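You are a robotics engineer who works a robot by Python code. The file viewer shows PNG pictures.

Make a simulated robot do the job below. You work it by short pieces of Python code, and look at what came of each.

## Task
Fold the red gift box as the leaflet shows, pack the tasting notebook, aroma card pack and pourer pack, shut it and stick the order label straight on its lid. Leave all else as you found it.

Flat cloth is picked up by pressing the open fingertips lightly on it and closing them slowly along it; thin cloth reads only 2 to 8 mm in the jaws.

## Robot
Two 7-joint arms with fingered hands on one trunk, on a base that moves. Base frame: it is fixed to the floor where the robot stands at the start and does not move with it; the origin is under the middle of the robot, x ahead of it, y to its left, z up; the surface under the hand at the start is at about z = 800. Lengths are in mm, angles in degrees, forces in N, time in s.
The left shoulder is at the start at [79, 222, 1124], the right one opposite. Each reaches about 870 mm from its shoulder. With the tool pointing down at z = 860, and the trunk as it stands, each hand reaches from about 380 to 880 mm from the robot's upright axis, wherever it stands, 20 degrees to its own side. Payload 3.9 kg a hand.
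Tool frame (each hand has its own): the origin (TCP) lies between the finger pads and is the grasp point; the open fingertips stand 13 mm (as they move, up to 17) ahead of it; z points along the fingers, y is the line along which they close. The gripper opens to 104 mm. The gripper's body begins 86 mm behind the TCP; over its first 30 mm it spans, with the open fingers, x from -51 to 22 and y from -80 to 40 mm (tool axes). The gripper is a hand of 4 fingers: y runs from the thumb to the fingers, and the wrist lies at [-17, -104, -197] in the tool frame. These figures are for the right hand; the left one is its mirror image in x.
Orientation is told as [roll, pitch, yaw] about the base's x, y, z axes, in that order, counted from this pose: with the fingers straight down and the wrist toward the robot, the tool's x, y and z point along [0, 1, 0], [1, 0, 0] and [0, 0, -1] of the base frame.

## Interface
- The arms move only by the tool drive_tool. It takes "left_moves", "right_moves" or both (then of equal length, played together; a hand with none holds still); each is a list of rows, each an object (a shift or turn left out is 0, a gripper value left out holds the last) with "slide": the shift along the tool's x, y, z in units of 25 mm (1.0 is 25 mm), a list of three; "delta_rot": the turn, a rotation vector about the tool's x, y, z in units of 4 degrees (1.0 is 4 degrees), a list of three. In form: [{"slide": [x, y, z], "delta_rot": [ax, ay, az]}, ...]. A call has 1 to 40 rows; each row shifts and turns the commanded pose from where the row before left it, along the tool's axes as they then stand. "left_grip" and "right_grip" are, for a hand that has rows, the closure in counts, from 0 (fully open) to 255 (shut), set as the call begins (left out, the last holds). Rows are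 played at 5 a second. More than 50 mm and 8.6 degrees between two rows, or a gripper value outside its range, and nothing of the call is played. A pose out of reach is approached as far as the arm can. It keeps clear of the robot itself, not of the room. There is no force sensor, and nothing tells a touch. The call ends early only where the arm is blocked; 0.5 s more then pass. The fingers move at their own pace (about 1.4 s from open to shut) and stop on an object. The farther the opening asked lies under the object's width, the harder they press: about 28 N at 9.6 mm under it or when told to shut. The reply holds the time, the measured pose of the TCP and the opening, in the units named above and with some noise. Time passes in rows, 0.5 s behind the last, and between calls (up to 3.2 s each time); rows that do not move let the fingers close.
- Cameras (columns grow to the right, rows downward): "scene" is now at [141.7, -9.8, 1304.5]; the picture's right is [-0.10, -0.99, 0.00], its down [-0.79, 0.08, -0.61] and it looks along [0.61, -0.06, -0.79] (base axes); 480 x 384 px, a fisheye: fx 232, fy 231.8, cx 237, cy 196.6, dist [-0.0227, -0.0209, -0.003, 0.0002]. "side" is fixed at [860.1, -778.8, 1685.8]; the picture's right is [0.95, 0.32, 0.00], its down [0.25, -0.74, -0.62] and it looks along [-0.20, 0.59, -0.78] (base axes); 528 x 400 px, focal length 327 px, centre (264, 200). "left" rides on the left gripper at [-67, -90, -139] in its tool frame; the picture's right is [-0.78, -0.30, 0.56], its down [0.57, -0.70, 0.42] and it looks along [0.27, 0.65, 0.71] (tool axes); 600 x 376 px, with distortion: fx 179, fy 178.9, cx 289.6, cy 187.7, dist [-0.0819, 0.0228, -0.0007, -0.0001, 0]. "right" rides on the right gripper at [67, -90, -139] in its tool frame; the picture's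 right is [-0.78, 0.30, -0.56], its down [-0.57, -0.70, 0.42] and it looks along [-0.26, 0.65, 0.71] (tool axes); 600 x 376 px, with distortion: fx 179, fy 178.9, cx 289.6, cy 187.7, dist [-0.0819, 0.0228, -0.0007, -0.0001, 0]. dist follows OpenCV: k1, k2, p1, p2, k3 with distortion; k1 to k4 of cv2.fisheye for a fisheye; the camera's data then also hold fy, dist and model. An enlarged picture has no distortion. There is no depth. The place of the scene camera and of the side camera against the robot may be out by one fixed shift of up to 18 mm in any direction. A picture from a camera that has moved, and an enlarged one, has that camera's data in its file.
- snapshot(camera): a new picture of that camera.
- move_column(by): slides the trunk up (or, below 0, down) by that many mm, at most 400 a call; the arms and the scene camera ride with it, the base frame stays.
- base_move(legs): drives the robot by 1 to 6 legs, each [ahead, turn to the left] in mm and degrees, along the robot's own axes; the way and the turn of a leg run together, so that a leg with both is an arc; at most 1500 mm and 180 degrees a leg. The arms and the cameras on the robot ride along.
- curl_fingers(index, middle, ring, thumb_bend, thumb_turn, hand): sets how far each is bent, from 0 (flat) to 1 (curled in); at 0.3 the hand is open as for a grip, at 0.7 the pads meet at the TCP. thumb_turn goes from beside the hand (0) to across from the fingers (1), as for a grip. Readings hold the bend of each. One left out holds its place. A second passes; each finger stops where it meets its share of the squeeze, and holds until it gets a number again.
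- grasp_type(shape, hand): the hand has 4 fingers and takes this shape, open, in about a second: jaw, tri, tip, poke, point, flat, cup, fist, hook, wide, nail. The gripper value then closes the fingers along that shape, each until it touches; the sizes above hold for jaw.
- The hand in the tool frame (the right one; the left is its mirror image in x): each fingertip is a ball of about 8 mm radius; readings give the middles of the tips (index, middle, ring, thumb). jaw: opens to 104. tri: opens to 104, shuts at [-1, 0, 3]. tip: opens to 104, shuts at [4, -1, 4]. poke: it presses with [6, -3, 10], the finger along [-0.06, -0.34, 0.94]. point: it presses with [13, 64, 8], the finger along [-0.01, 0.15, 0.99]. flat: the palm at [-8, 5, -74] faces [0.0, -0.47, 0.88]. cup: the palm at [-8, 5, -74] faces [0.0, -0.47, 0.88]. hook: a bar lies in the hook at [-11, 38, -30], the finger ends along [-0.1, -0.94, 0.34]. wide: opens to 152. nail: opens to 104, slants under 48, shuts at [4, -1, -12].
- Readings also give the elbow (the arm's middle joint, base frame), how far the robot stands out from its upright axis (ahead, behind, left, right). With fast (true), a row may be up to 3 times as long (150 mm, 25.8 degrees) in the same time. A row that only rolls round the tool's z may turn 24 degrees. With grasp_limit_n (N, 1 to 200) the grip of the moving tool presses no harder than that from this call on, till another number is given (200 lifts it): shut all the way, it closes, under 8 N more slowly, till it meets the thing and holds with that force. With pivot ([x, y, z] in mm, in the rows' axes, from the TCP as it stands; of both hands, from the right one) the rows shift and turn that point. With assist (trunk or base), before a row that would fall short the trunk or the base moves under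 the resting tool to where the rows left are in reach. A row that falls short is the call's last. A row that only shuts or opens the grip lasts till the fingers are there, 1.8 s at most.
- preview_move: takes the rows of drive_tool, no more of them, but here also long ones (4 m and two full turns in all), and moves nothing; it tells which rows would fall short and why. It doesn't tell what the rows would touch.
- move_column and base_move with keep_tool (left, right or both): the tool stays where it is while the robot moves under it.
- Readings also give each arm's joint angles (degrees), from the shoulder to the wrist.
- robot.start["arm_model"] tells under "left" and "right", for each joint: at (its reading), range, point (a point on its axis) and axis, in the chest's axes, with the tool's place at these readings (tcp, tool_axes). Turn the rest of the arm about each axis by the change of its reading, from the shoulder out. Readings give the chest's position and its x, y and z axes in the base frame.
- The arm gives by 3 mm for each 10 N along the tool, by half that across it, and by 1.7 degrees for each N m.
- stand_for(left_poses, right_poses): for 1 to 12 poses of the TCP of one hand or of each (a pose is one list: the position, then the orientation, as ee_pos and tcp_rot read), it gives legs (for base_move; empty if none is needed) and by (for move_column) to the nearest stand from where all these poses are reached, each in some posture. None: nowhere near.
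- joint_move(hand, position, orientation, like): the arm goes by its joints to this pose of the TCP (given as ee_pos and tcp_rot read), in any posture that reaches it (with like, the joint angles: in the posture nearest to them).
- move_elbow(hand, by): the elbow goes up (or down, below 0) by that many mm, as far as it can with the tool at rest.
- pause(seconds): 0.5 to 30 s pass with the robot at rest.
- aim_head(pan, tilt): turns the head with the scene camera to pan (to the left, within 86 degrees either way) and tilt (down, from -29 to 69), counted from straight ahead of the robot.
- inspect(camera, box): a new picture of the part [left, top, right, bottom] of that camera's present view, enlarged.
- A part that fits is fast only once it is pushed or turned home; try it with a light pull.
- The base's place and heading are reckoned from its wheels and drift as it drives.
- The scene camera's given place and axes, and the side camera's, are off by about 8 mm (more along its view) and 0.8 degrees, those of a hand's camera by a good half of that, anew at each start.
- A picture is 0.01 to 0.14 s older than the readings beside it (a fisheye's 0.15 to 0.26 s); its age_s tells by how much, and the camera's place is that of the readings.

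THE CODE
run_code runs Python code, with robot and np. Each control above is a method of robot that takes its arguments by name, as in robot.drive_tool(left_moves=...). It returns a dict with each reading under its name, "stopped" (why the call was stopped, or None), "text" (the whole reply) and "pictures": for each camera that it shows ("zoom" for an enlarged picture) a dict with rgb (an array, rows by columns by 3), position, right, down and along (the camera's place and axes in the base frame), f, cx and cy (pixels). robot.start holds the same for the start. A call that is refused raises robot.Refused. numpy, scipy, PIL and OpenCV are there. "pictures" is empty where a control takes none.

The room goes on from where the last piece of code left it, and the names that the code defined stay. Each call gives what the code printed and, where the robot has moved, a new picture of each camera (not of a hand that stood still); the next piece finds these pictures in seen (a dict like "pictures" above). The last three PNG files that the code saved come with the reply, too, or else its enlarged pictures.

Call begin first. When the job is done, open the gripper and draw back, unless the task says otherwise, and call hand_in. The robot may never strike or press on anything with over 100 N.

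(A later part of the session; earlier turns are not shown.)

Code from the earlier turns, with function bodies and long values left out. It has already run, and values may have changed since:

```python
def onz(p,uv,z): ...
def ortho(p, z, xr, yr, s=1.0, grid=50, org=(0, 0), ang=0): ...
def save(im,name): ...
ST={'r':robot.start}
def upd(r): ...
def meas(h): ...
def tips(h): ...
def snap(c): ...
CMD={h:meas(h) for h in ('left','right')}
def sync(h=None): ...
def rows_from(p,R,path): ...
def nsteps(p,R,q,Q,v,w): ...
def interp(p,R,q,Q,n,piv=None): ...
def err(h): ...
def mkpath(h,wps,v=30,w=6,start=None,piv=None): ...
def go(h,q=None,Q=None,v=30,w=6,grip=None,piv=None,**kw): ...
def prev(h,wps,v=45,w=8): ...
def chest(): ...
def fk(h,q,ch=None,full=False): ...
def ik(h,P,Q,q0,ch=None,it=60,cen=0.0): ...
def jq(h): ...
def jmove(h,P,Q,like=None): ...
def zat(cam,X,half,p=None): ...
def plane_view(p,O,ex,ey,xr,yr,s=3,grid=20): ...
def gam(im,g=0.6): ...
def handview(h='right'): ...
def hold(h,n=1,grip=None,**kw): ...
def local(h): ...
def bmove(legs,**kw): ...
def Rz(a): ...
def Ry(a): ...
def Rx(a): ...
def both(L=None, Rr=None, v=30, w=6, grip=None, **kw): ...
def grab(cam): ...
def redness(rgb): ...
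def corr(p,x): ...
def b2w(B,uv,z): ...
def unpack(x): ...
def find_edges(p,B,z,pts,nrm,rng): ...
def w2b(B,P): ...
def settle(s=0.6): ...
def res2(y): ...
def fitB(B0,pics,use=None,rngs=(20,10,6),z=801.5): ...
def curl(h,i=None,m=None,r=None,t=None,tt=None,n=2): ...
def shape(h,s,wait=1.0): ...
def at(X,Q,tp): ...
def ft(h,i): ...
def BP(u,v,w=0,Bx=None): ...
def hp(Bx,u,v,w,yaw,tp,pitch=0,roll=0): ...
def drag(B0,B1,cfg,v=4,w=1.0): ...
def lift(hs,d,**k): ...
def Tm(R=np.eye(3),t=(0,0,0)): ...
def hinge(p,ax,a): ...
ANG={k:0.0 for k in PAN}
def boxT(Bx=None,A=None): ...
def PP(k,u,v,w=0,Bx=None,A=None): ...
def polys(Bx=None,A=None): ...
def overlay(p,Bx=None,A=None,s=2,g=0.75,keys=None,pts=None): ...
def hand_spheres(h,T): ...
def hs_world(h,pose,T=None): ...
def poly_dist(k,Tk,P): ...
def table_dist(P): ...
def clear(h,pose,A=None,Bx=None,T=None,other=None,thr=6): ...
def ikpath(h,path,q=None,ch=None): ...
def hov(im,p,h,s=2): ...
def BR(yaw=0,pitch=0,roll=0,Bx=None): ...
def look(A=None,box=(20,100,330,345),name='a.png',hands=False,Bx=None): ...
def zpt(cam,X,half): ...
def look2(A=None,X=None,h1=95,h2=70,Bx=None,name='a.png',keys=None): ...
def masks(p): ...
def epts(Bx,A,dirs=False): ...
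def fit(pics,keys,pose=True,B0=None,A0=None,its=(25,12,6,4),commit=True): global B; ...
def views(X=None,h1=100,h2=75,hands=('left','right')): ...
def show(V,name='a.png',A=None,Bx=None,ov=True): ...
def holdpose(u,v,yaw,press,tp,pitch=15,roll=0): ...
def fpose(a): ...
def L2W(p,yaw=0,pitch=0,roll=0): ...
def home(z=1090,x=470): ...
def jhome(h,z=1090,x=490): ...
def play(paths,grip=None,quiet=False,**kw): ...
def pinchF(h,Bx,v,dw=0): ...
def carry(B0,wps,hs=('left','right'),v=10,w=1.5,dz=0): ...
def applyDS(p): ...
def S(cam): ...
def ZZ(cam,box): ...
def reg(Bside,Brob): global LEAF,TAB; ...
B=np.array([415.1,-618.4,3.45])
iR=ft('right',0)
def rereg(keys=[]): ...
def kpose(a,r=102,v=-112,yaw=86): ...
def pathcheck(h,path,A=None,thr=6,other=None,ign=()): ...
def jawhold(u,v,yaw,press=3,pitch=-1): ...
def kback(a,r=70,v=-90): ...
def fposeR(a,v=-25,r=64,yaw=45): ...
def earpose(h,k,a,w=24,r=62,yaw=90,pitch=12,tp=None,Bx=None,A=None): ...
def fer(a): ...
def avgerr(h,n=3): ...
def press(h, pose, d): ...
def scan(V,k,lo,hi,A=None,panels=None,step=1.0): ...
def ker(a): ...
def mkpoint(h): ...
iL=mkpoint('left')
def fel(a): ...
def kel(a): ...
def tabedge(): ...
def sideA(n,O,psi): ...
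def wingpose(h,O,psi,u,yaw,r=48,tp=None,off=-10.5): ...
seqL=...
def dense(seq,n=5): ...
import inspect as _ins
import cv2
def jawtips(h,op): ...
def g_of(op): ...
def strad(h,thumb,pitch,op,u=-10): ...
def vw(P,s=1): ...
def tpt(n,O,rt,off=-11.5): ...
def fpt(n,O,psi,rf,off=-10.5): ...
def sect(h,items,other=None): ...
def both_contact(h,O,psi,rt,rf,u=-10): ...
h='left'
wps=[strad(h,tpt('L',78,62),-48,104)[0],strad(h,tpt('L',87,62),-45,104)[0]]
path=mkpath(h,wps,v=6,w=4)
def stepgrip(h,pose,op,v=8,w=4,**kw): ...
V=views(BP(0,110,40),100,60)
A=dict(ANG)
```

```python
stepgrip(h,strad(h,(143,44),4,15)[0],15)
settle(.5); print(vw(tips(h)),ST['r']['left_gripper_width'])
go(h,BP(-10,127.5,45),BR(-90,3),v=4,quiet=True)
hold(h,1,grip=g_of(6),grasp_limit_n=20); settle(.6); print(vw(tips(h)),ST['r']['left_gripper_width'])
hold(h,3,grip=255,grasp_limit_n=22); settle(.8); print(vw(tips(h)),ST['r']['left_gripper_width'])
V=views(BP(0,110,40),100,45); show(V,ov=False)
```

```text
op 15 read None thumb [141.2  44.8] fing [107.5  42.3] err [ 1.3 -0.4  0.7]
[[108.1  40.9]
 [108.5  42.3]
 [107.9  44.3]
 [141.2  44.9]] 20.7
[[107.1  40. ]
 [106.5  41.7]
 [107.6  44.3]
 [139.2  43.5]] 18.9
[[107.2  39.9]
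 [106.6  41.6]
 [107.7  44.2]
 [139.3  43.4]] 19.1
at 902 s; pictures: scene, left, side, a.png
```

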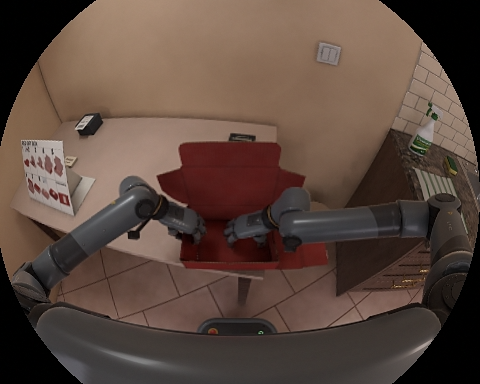

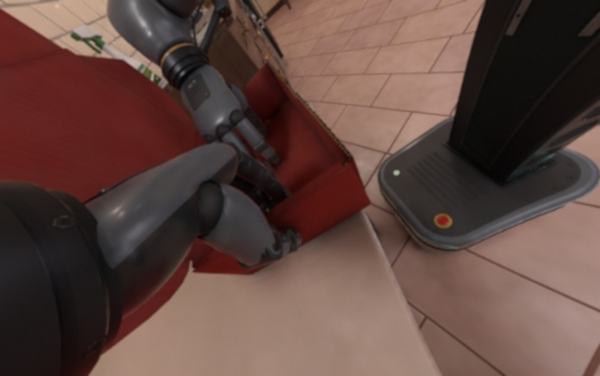

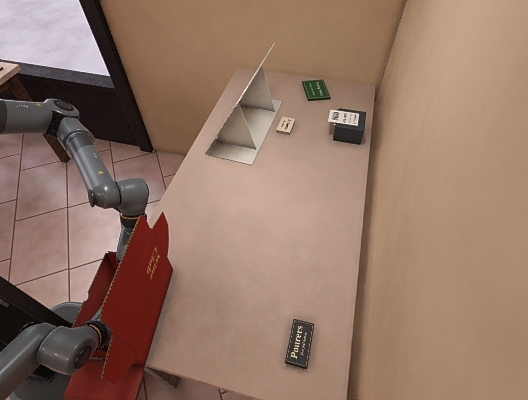

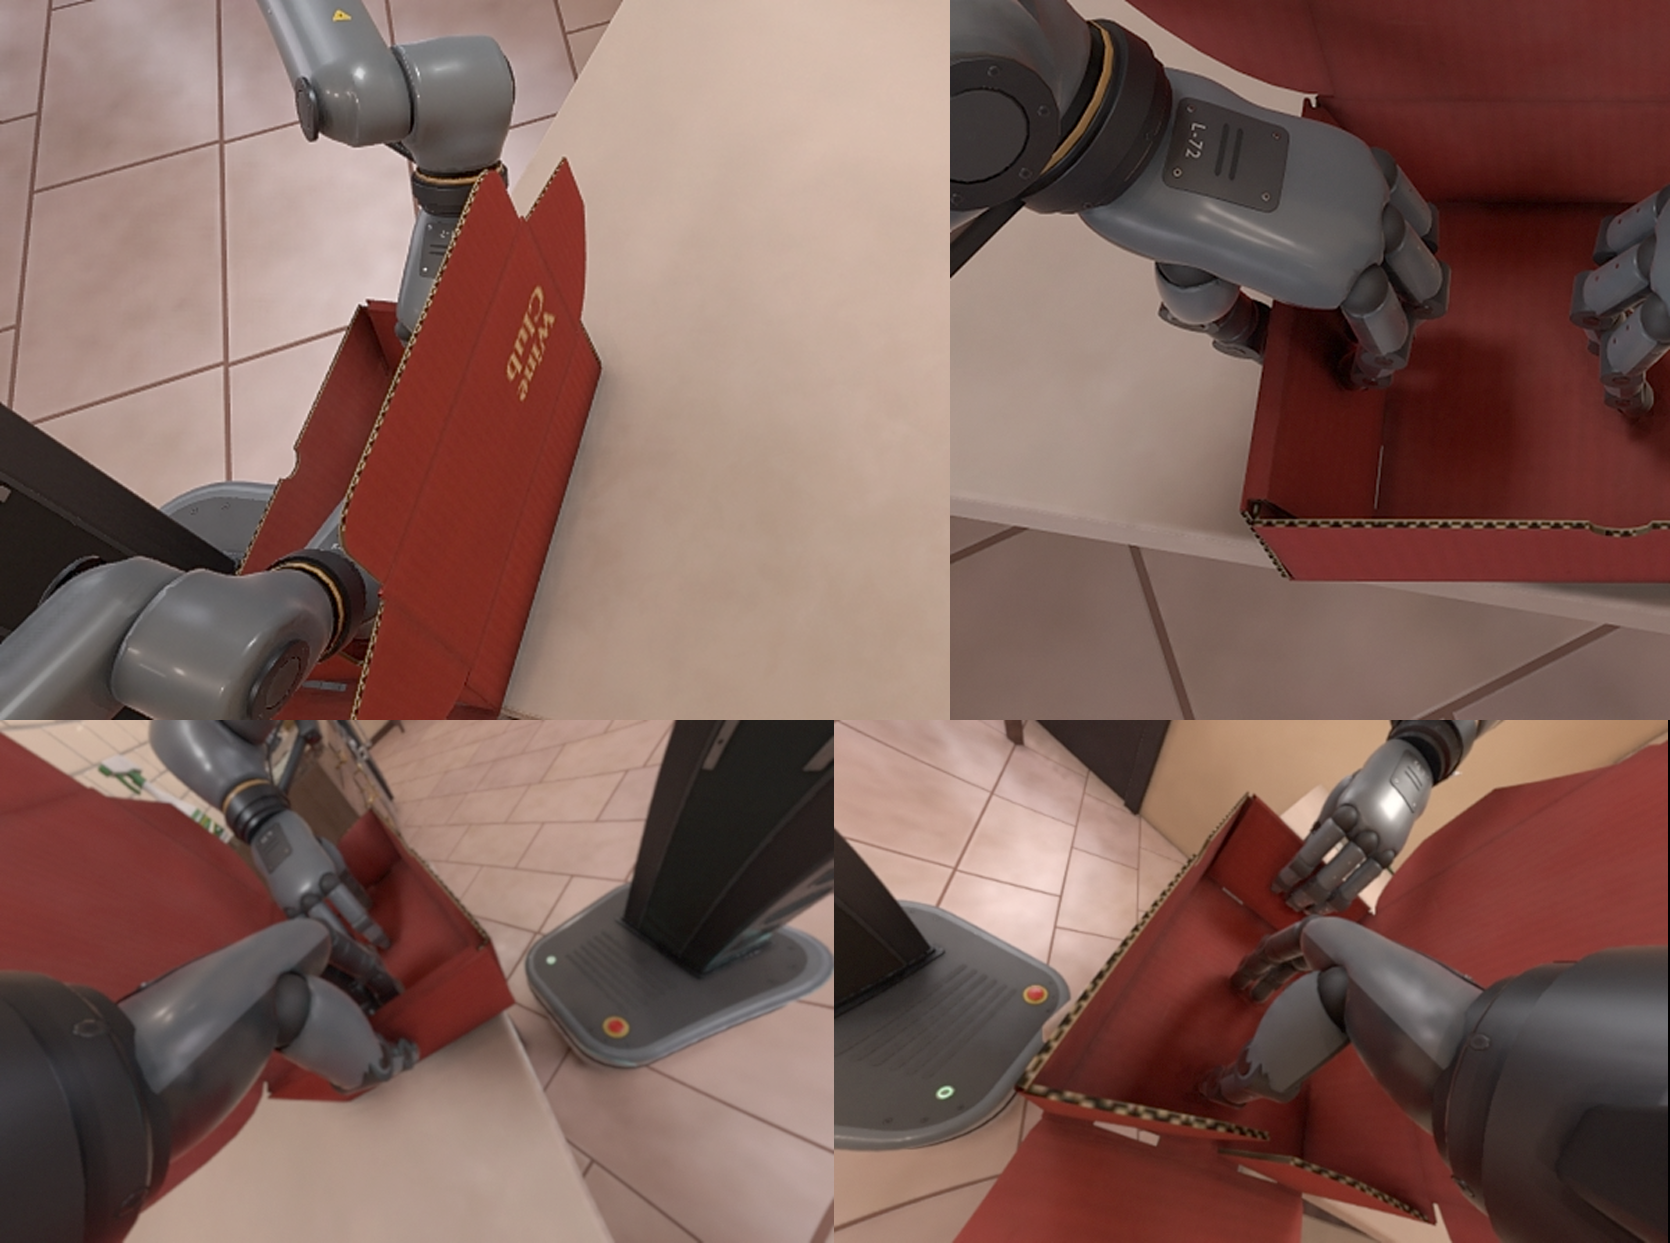

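```python
hold(h,2,grip=g_of(25)); 
go(h,BP(-10,122,22),BR(-90,3),v=5,quiet=True); print(vw(tips(h)),ST['r']['left_gripper_width'])
pathcheck(h,[CMD[h]],A={**ANG,**sideA('L',90,167)})
go(h,BP(-10,124.5,22),BR(-90,3),v=3,quiet=True)
hold(h,3,grip=255,grasp_limit_n=28); settle(.8); print(vw(tips(h)),ST['r']['left_gripper_width'])
V=views(BP(0,110,40),100,45); show(V,ov=False)
```

```text
[[100.6  17.5]
 [ 99.9  18.6]
 [101.1  22.1]
 [141.4  20.3]] 26.9
left n 1 {'OL:thumb2': (1.0, 0), 'IL:index3': (-2.0, 0)}
[[110.4  18.7]
 [109.6  20. ]
 [108.8  23.2]
 [140.2  23.7]] 21.0
at 907 s; pictures: scene, left, side, a.png
```

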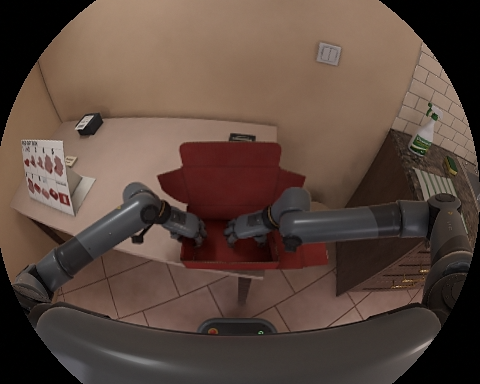

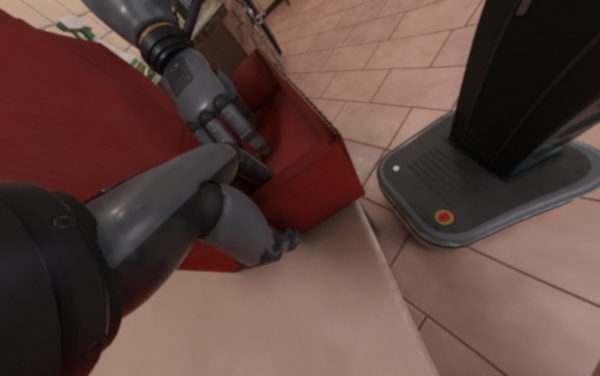

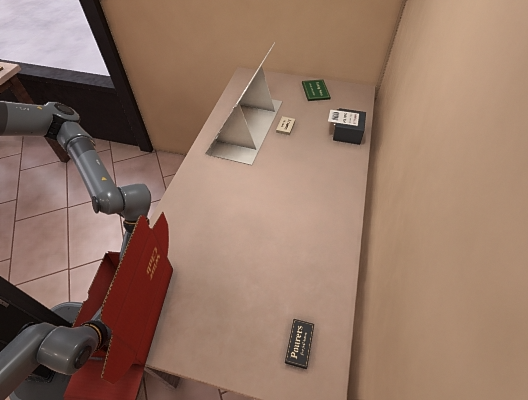

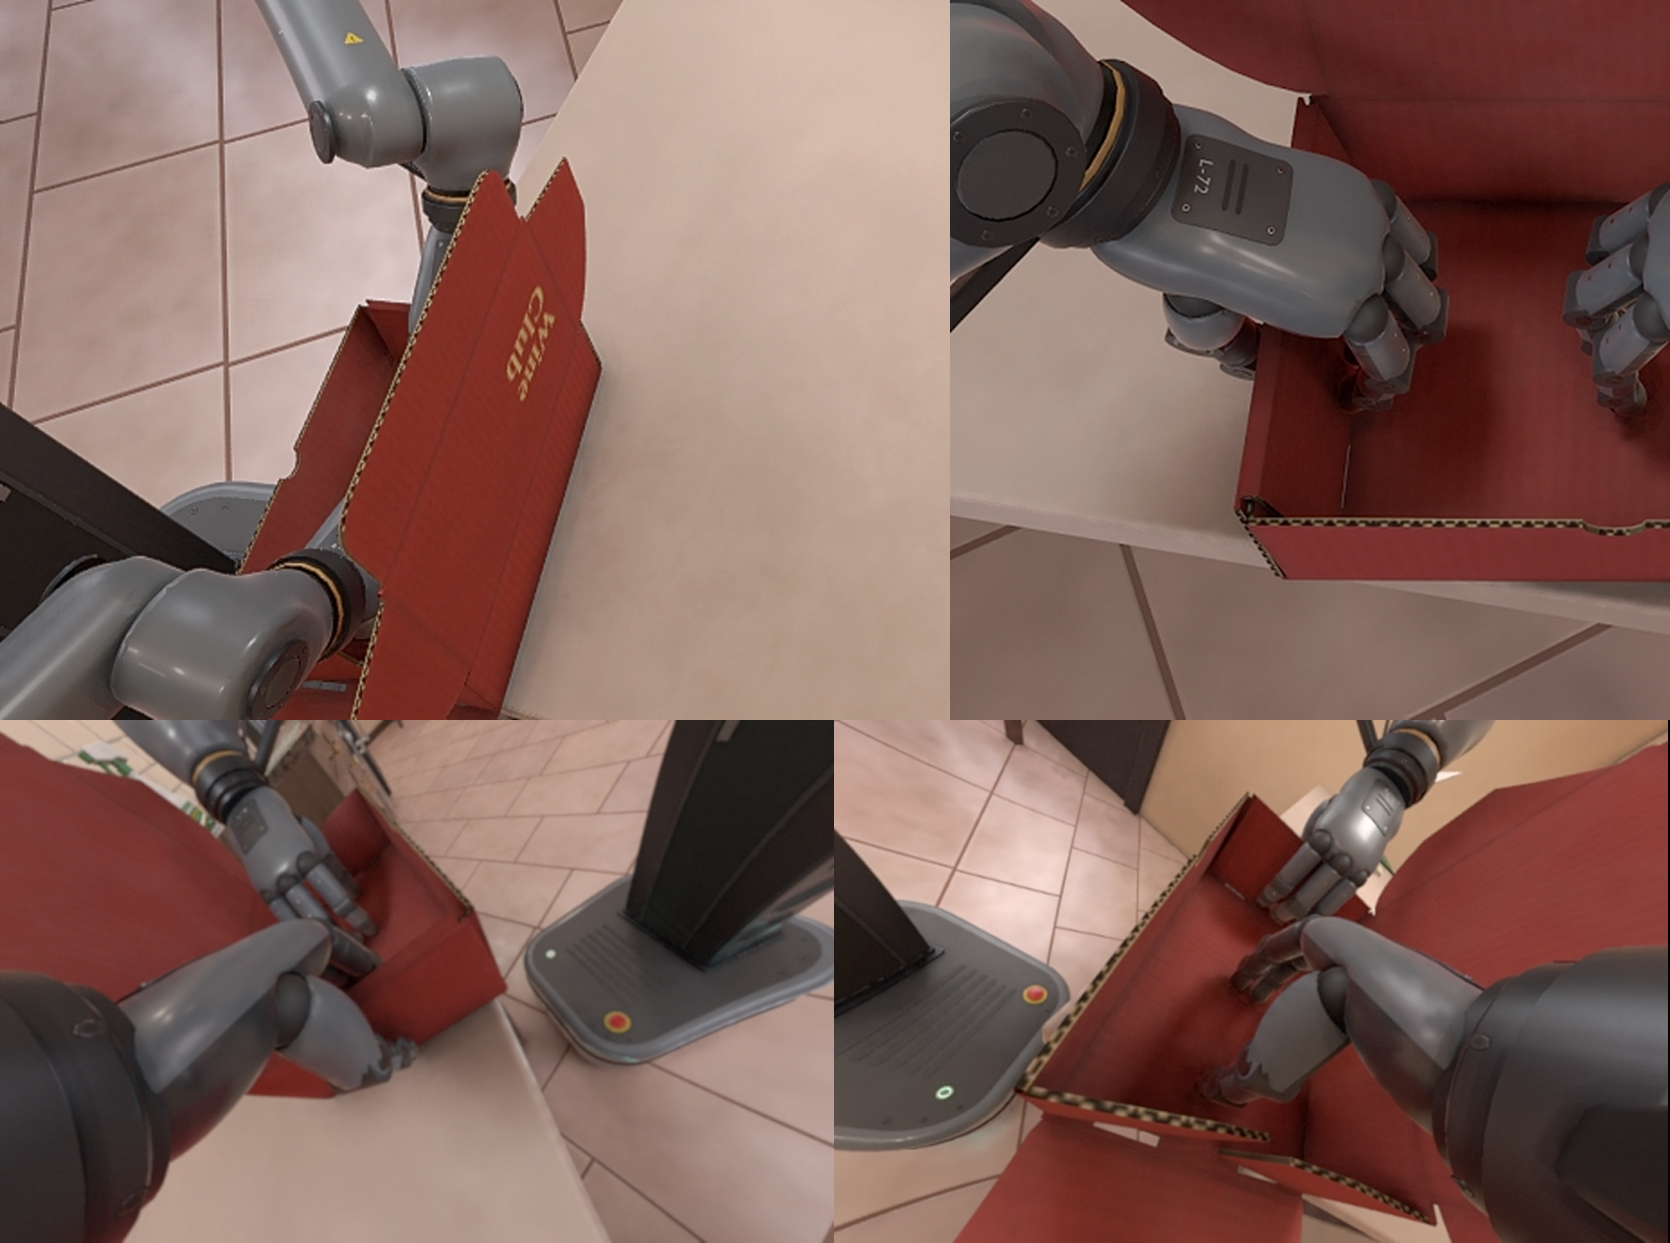

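```python
print(vw(tips(h)),ST['r']['left_gripper_width'],ST['r']['left_bend'])
hold(h,3,grip=255,grasp_limit_n=200); settle(1.0); print(vw(tips(h)),ST['r']['left_gripper_width'],ST['r']['left_bend'],ST['r']['left_fingertips'])
print(avgerr(h))
z1=zpt('scene',BP(-40,120,30),24); z2=zpt('right',BP(-30,120,30),40); z3=zpt('left',BP(-30,125,40),70)
A=dict(ANG); A.update(sideA('L',90,180))
save(np.hstack([cv2.resize(gam(z['rgb'],0.6) if False else z['rgb'],(640,480)) for z in (z1,z2,z3)]),'a.png')
```

```text
[[110.4  18.7]
 [109.6  20. ]
 [108.8  23.2]
 [140.2  23.7]] 21.0 [0.64, 0.63, 0.64, 0.63, 1.0]
[[110.5  18.7]
 [110.3  18.8]
 [108.8  21.6]
 [139.4  20.7]] 20.4 [0.65, 0.64, 0.64, 0.64, 1.0] [[-7.6, 16.4, 1.8], [11.5, 16.7, 1.8], [31.1, 18.1, -1.0], [0.6, -12.5, 1.4]]
[ 1.4  3.1 -0.7]
at 911 s; pictures: scene, side, a.png
```

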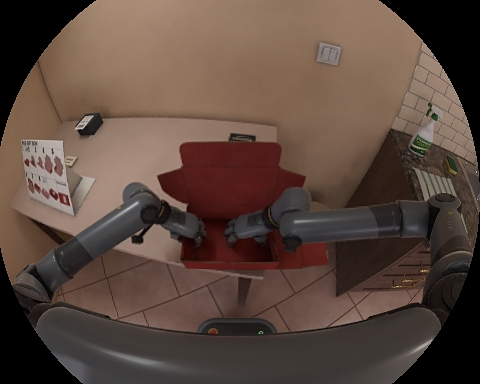

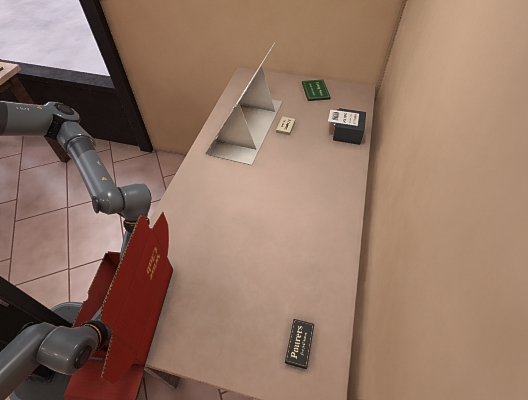

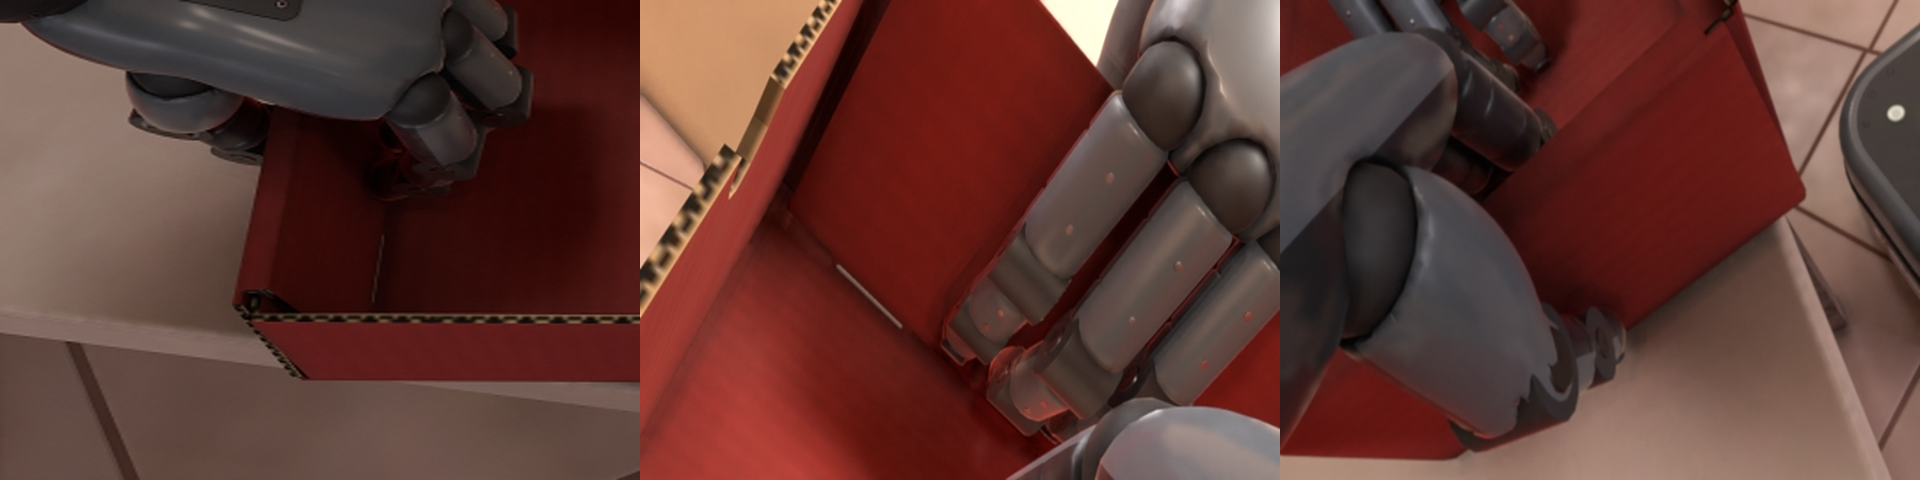

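```python
hold(h,3,grip=g_of(42)); settle(1.0); print(vw(tips(h)),ST['r']['left_gripper_width'])
z1=zpt('scene',BP(-40,120,30),24); z2=zpt('right',BP(-30,120,30),40); z3=zpt('left',BP(-30,125,40),70)
save(np.hstack([cv2.resize(gam(z['rgb'],0.7),(640,480)) for z in (z1,z2,z3)]),'a.png')
```

```text
[[ 95.1  15.6]
 [ 96.   15.3]
 [ 94.6  19.5]
 [153.9  20.4]] 43.3
at 913 s; pictures: scene, left, side, a.png
```

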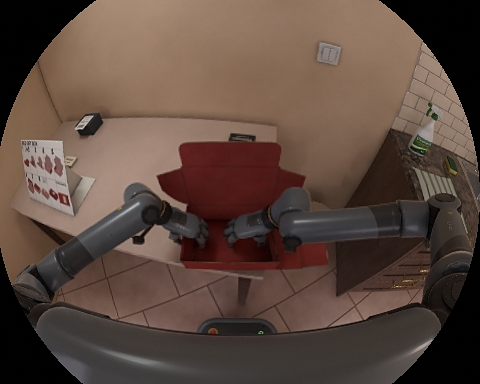

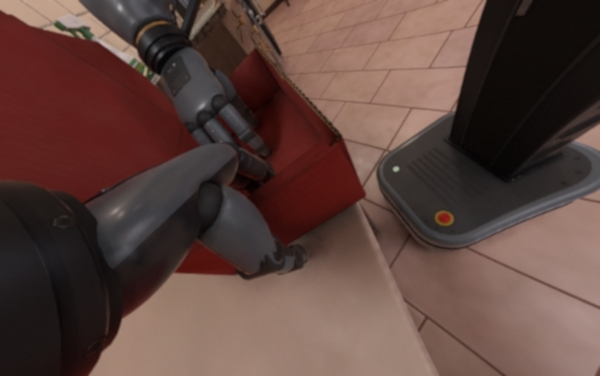

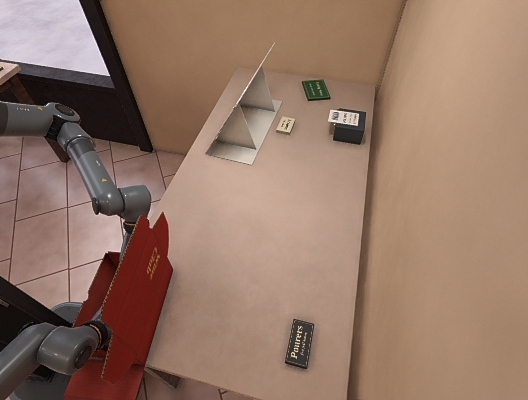

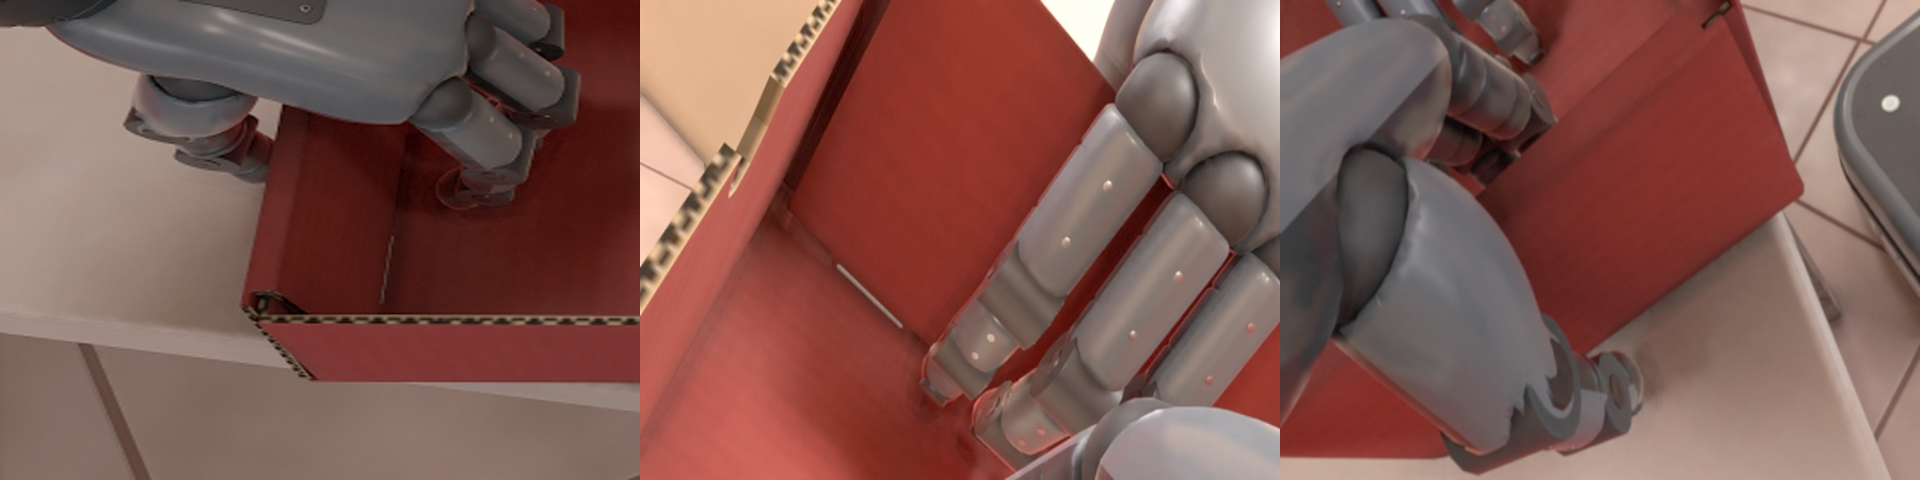

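```python
ANG.update(sideA('L',90,180))
go(h,BP(-10,126,125),BR(-90,3),v=15,quiet=True)
go(h,BP(-10,150,150),BR(-90,3),v=15,quiet=True); settle(.5)
V=views(BP(0,60,40),120,75)
print(fit(V[:2],['F','K'],commit=False))
zs=zpt('scene',BP(0,115,20),30); zr=zpt('right',BP(-10,120,20),60)
o1=ortho(zs,801.5,(-100,100),(80,160),5,10,B[:2],B[2]) if False else None
save(np.hstack([gam(overlay(zs,s=2),0.7)[:760],gam(overlay(zr,s=1.6),0.7)[:760]]) if False else gam(overlay(zs,s=2.5),0.7),'a.png')
save(gam(overlay(zr,s=2),0.7),'b.png')
```

```text
B [409.8, -603.7, 12.2] {'F': (87.7, 0.2), 'K': (88.0, 0.1)} n [166, 98] med 0.67
(array([ 409.8, -603.7,   12.2]), {'base': 0.0, 'F': np.float64(87.73802281122744), 'K': np.float64(88.02878138590579), 'lid': 0, 'T': 0.0, 'FEL': np.float64(92.0), 'KEL': np.float64(91.0), 'OL': 90, 'SL': 90.0, 'IL': 90.0, 'WL': 0.0, 'FER': 97, 'KER': np.float64(95.0), 'OR': 0.0, 'SR': 0.0, 'IR': 0.0, 'WR': 0})
at 917 s; pictures: scene, left, side, a.png, b.png
```

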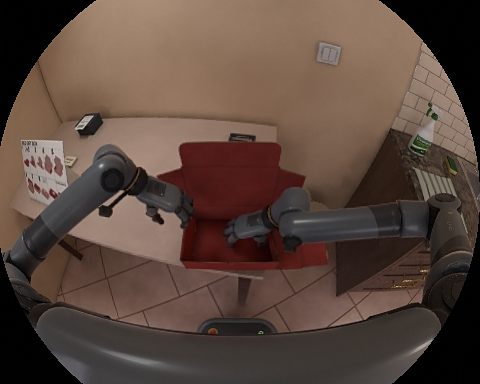

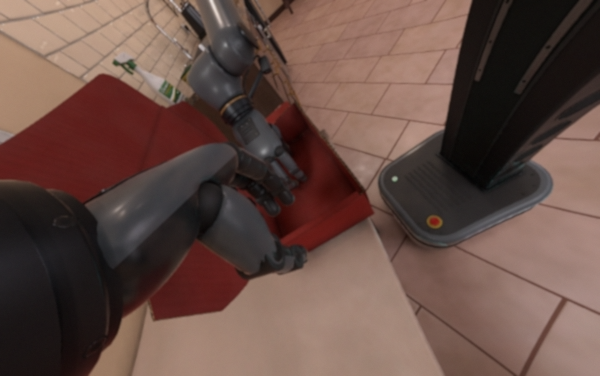

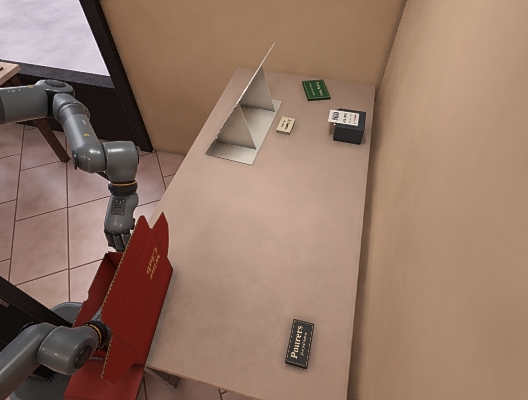

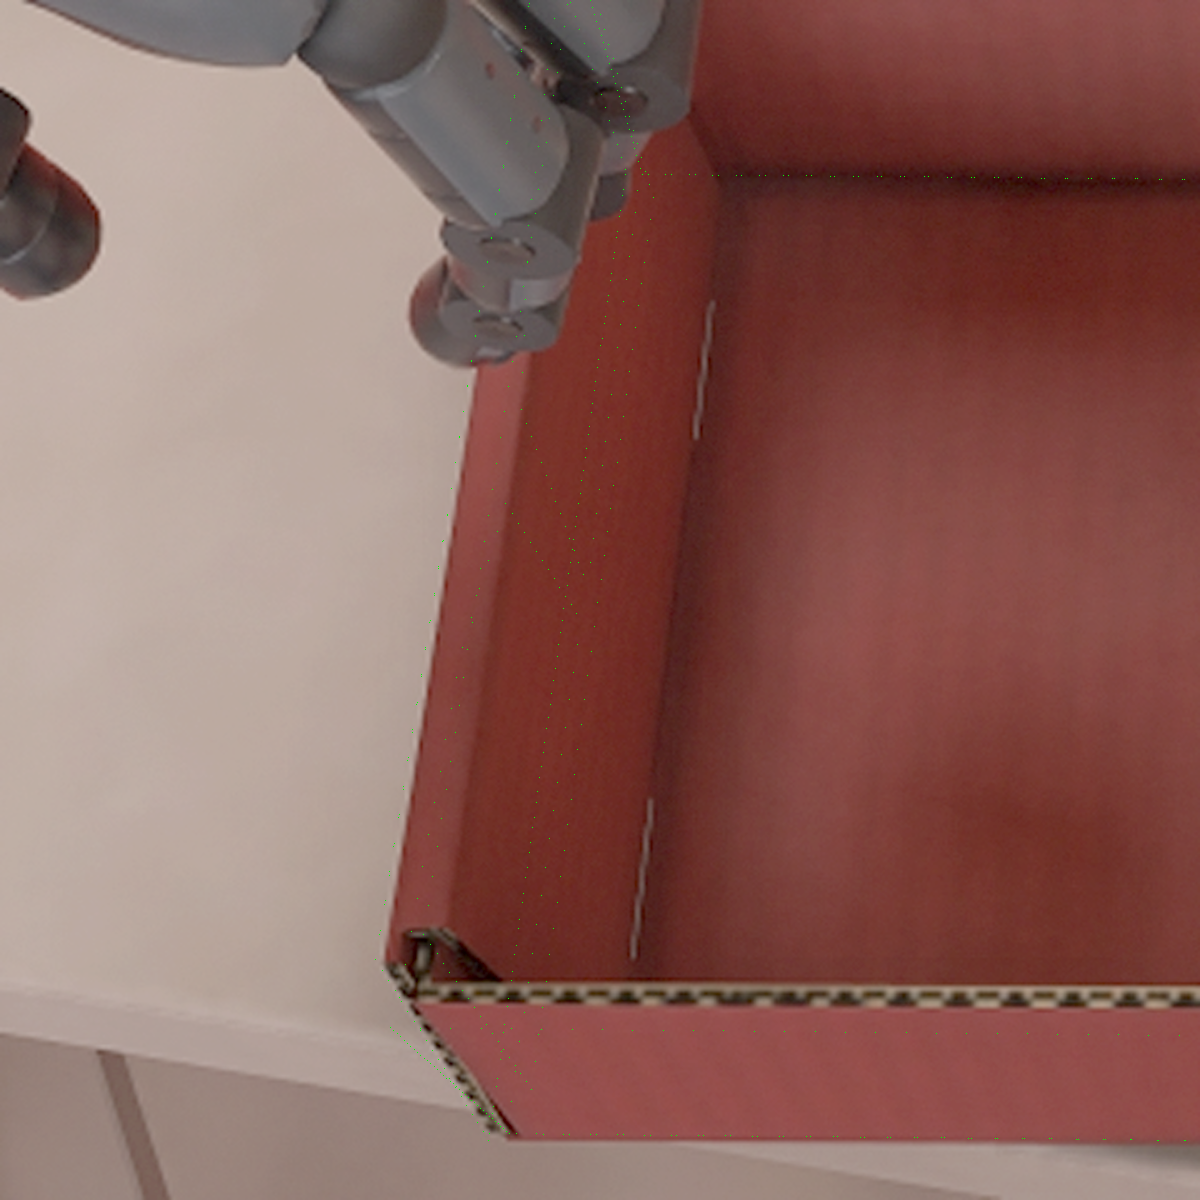

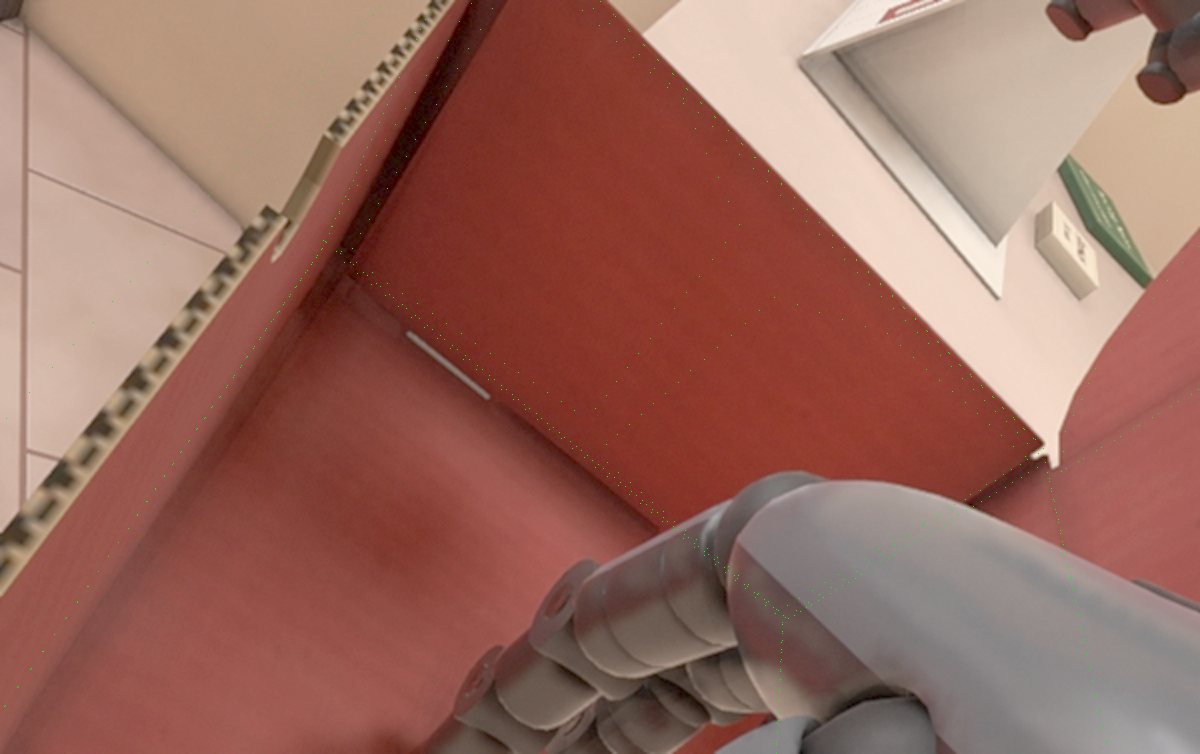

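```python
print(zs['rgb'].shape, zr['rgb'].shape)
for px in [(712,303),(696,437),(651,800),(633,958),(515,1138),(720,175)]:
    P=onz(zs,np.array(px)/2.5,801.5); print(px,w2b(B,P))
for px in [(408,333),(489,397)]:
    P=onz(zr,np.array(px)/2,801.5); print(px,w2b(B,P))
for px in [(390,960),(448,928),(420,995)]:
    P=onz(zs,np.array(px)/2.5,801.5+82); print(px,w2b(B,P))
```

```text
(480, 480, 3) (377, 600, 3)
(712, 303) [[ 57.9 111.8]]
(696, 437) [[ 32.8 111.7]]
(651, 800) [[-30.4 111.6]]
(633, 958) [[-55.9 111.4]]
(515, 1138) [[-83.8 125.8]]
(720, 175) [[ 82.8 113.2]]
(408, 333) [[-54.5 121.1]]
(489, 397) [[-28.3 121.7]]
(390, 960) [[-84.5 127.6]]
(448, 928) [[-80.  120.4]]
(420, 995) [[-89.3 122.8]]
at 917 s; pictures: none, as the robot has not moved
```

```python
zr2=zpt('right',BP(-55,120,3),25); zs2=zpt('scene',BP(-60,115,30),16)
a=cv2.resize(gam(zr2['rgb'],0.6),None,fx=1.6,fy=1.6,interpolation=cv2.INTER_CUBIC); b=cv2.resize(gam(zs2['rgb'],0.55),None,fx=1.6,fy=1.6,interpolation=cv2.INTER_CUBIC)
H=min(a.shape[0],b.shape[0]); save(np.hstack([a[:H],b[-H:]]),'a.png'); print(zr2['position'],w2b(B,zr2['position']),zs2['position'],w2b(B,zs2['position']))
```

```text
[ 360.1 -741.8  952.2] [ -77.4 -125.1] [ 143.6 -680.7 1446. ] [-276.   -19.4]
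at 917 s; pictures: a.png
```

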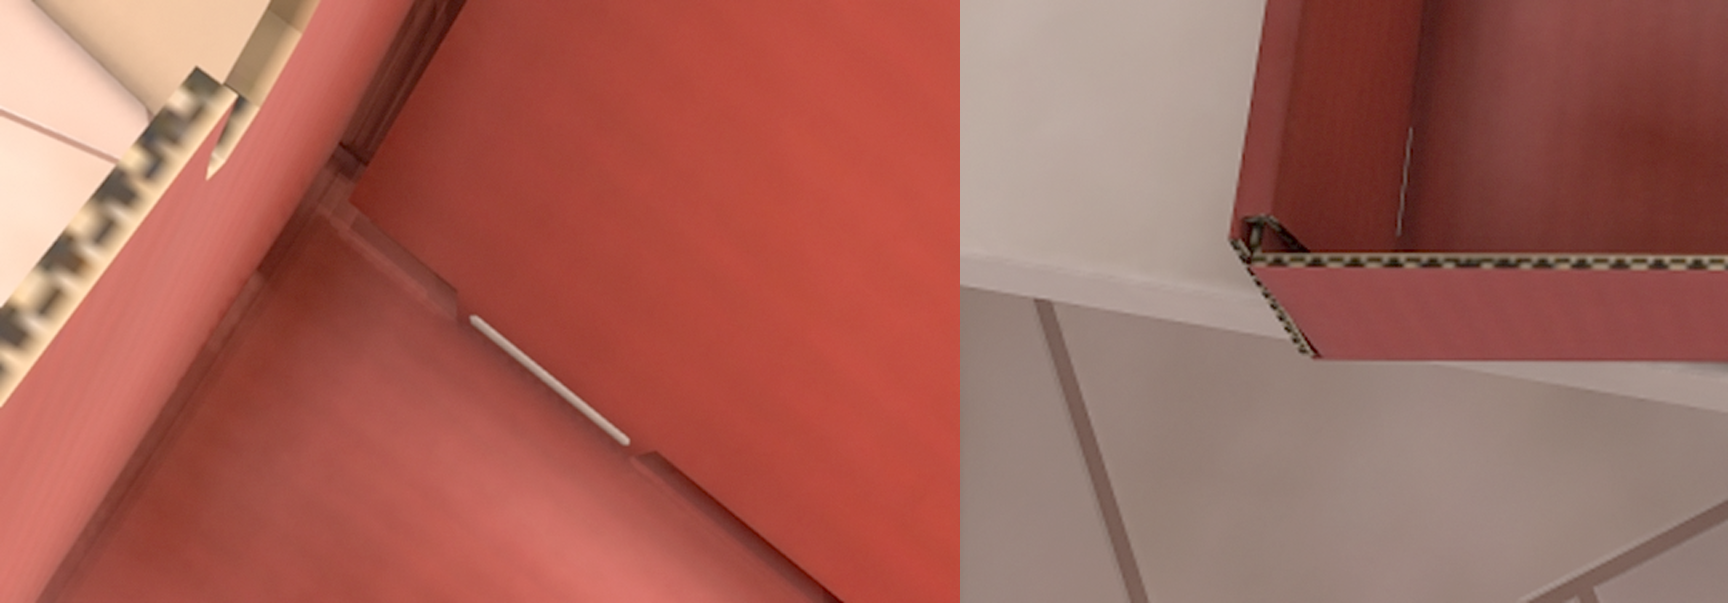

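```python
def gauge(h,w,u=-10,vc=126,lim=15,pitch=3,reopen=36):
    s=1 if h=='left' else -1
    go(h,BP(u,s*vc,w),BR(-s*90,pitch),v=12,quiet=True)
    hold(h,4,grip=255,grasp_limit_n=lim); settle(1.2)
    t=vw(tips(h),s); T=np.array(ST['r'][h+'_fingertips'])
    print('w',w,'fing',t[:3,0],t[:3,1],'thumb',t[3],'dy',T[:3,1]-T[3,1],'width',ST['r'][h+'_gripper_width'],'err',w2b([0,0,B[2]],meas(h)[0]-CMD[h][0]))
    if reopen: hold(h,3,grip=g_of(reopen))
hold(h,2,grip=g_of(36))
go(h,BP(-10,126,125),BR(-90,3),v=15,quiet=True)
gauge(h,70); gauge(h,45); gauge(h,17,vc=124.5)
```

```text
w 70 fing [118.  117.  117.8] [65.7 65.2 68.5] thumb [141.   68.2] dy [23.1 24.1 23.2] width 4.4 err [ 1.2 -1.8]
w 45 fing [116.5 115.7 116.8] [40.4 40.9 44.3] thumb [140.4  42.8] dy [24.  24.7 23.4] width 6.0 err [ 2.1 -0.6]
w 17 fing [119.8 118.1 117.8] [12.4 13.6 17.2] thumb [138.8  15.9] dy [19.2 20.8 20.9] width 2.7 err [ 1.7 -0.6]
at 938 s; pictures: scene, left, side
```

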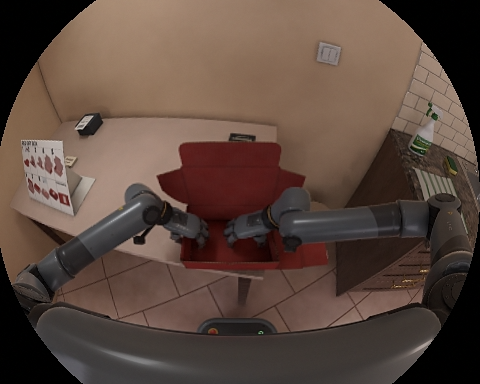

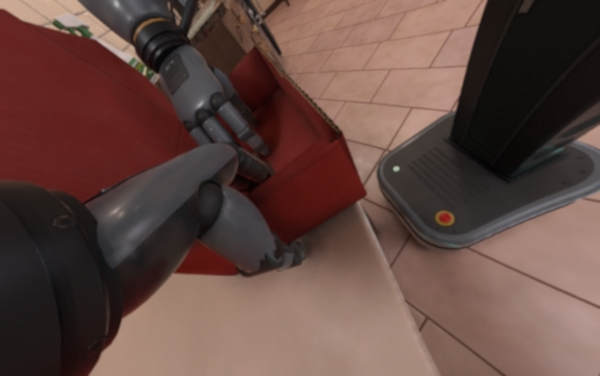

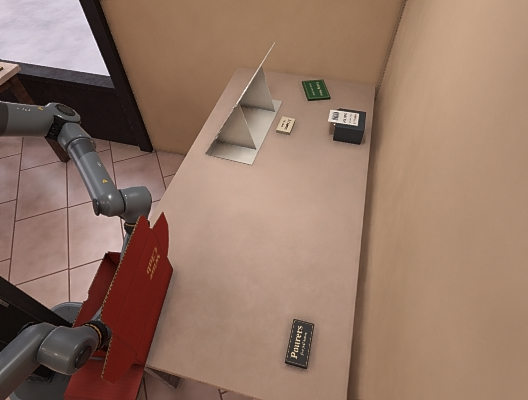

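```python
go(h,BP(-10,126,125),BR(-90,3),v=15,quiet=True); go(h,BP(-10,170,160),BR(-90,3),v=20,quiet=True); settle(.5)
zr2=zpt('right',BP(-55,120,3),25); zs2=zpt('scene',BP(-20,115,30),24)
a=cv2.resize(gam(zr2['rgb'],0.6),None,fx=1.6,fy=1.6,interpolation=cv2.INTER_CUBIC); b=cv2.resize(gam(zs2['rgb'],0.55),None,fx=1.6,fy=1.6,interpolation=cv2.INTER_CUBIC)
H=b.shape[0]; a=np.pad(a,((0,H-a.shape[0]),(0,0),(0,0))); save(np.hstack([a,b]),'a.png')
```

```text
at 942 s; pictures: scene, left, side, a.png
```

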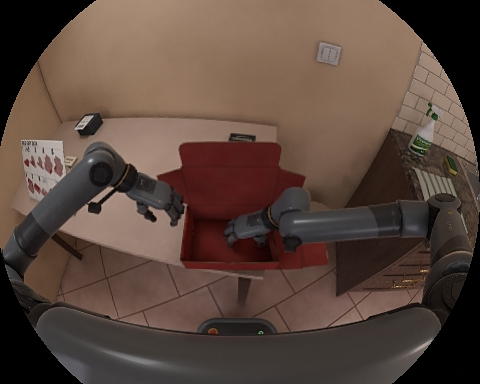

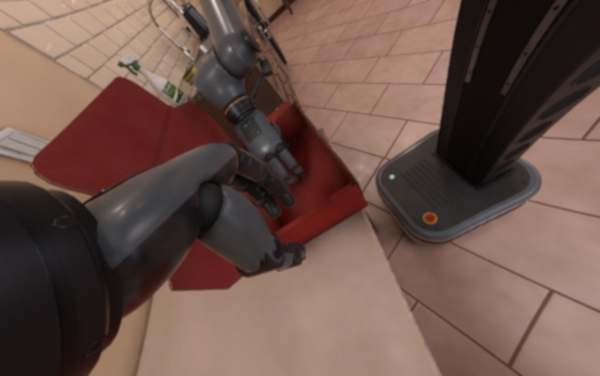

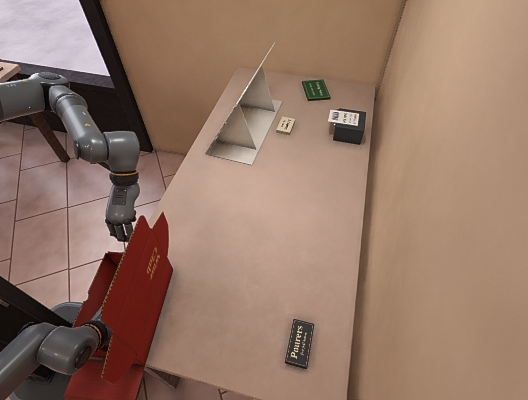

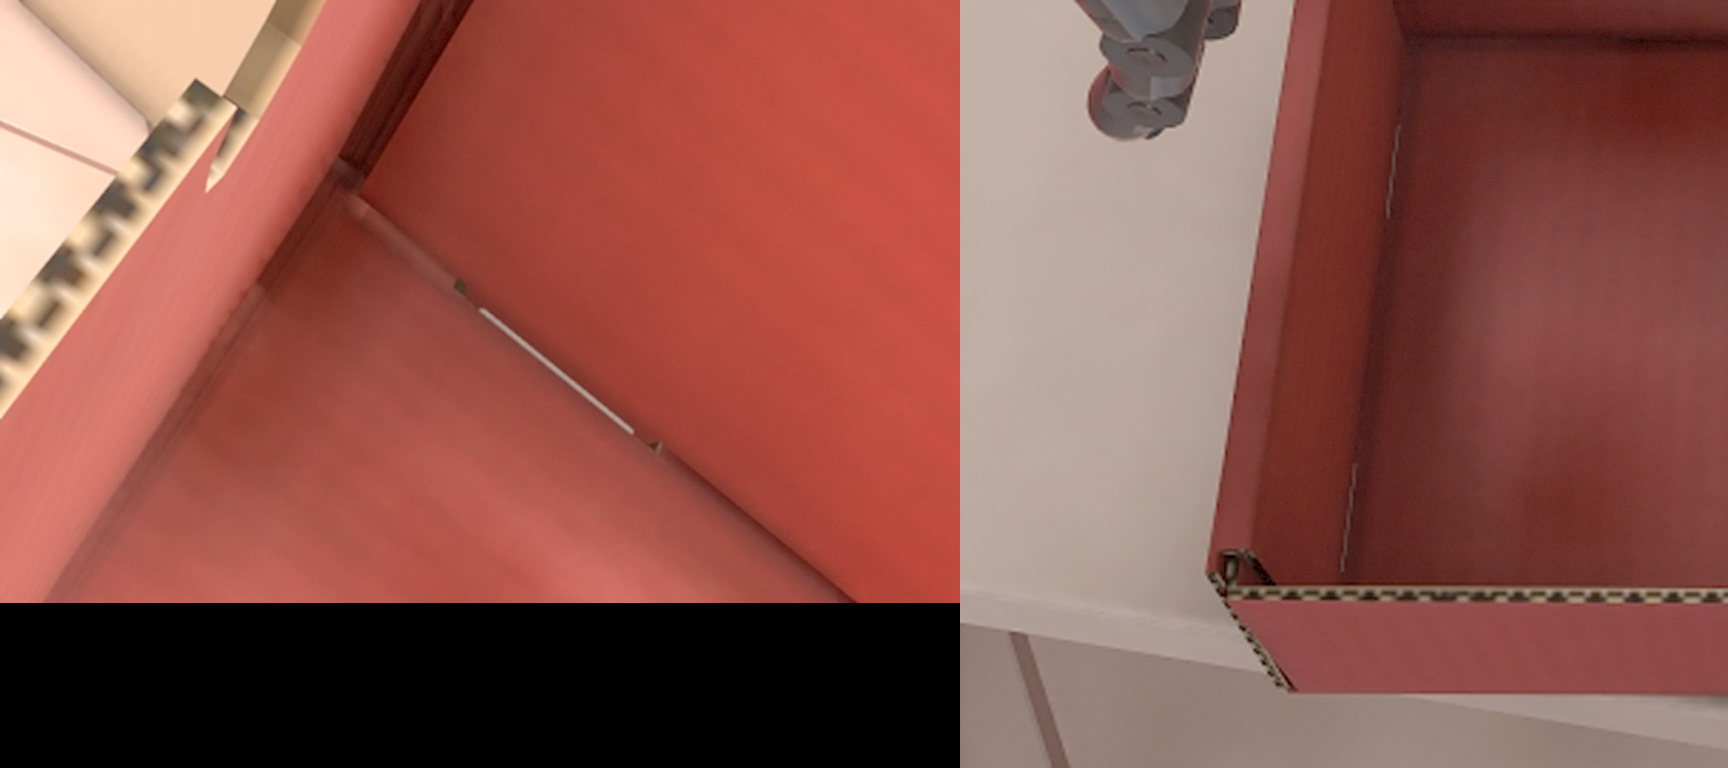

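```python
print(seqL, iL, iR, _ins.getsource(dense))
lift(['right'],15,v=5); lift(['right'],125,v=20)
p,Q=CMD['right']
wp=[(BP(-60,-250,170),BR(70,-10))]
prev('right',wp); path=mkpath('right',wp,v=30,w=6); pathcheck('right',path,thr=10)
play({'right':path}); settle(.5)
V=views(BP(0,0,40),130,80)
r=fit(V[:2],['F','K'],commit=False)
show(V)
```

```text
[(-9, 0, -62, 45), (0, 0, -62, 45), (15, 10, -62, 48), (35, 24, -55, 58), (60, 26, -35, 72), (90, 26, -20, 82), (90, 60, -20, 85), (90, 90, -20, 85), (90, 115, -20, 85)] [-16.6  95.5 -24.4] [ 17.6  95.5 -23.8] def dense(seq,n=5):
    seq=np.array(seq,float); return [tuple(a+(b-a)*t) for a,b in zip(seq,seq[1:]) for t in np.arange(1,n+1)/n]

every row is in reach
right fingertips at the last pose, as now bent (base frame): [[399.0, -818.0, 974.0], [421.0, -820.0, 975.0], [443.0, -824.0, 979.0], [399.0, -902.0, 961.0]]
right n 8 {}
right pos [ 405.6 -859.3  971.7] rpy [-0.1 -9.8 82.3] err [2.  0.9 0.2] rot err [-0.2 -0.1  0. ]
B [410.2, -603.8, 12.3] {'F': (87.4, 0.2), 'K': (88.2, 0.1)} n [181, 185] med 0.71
at 948 s; pictures: scene, right, side, a.png
```

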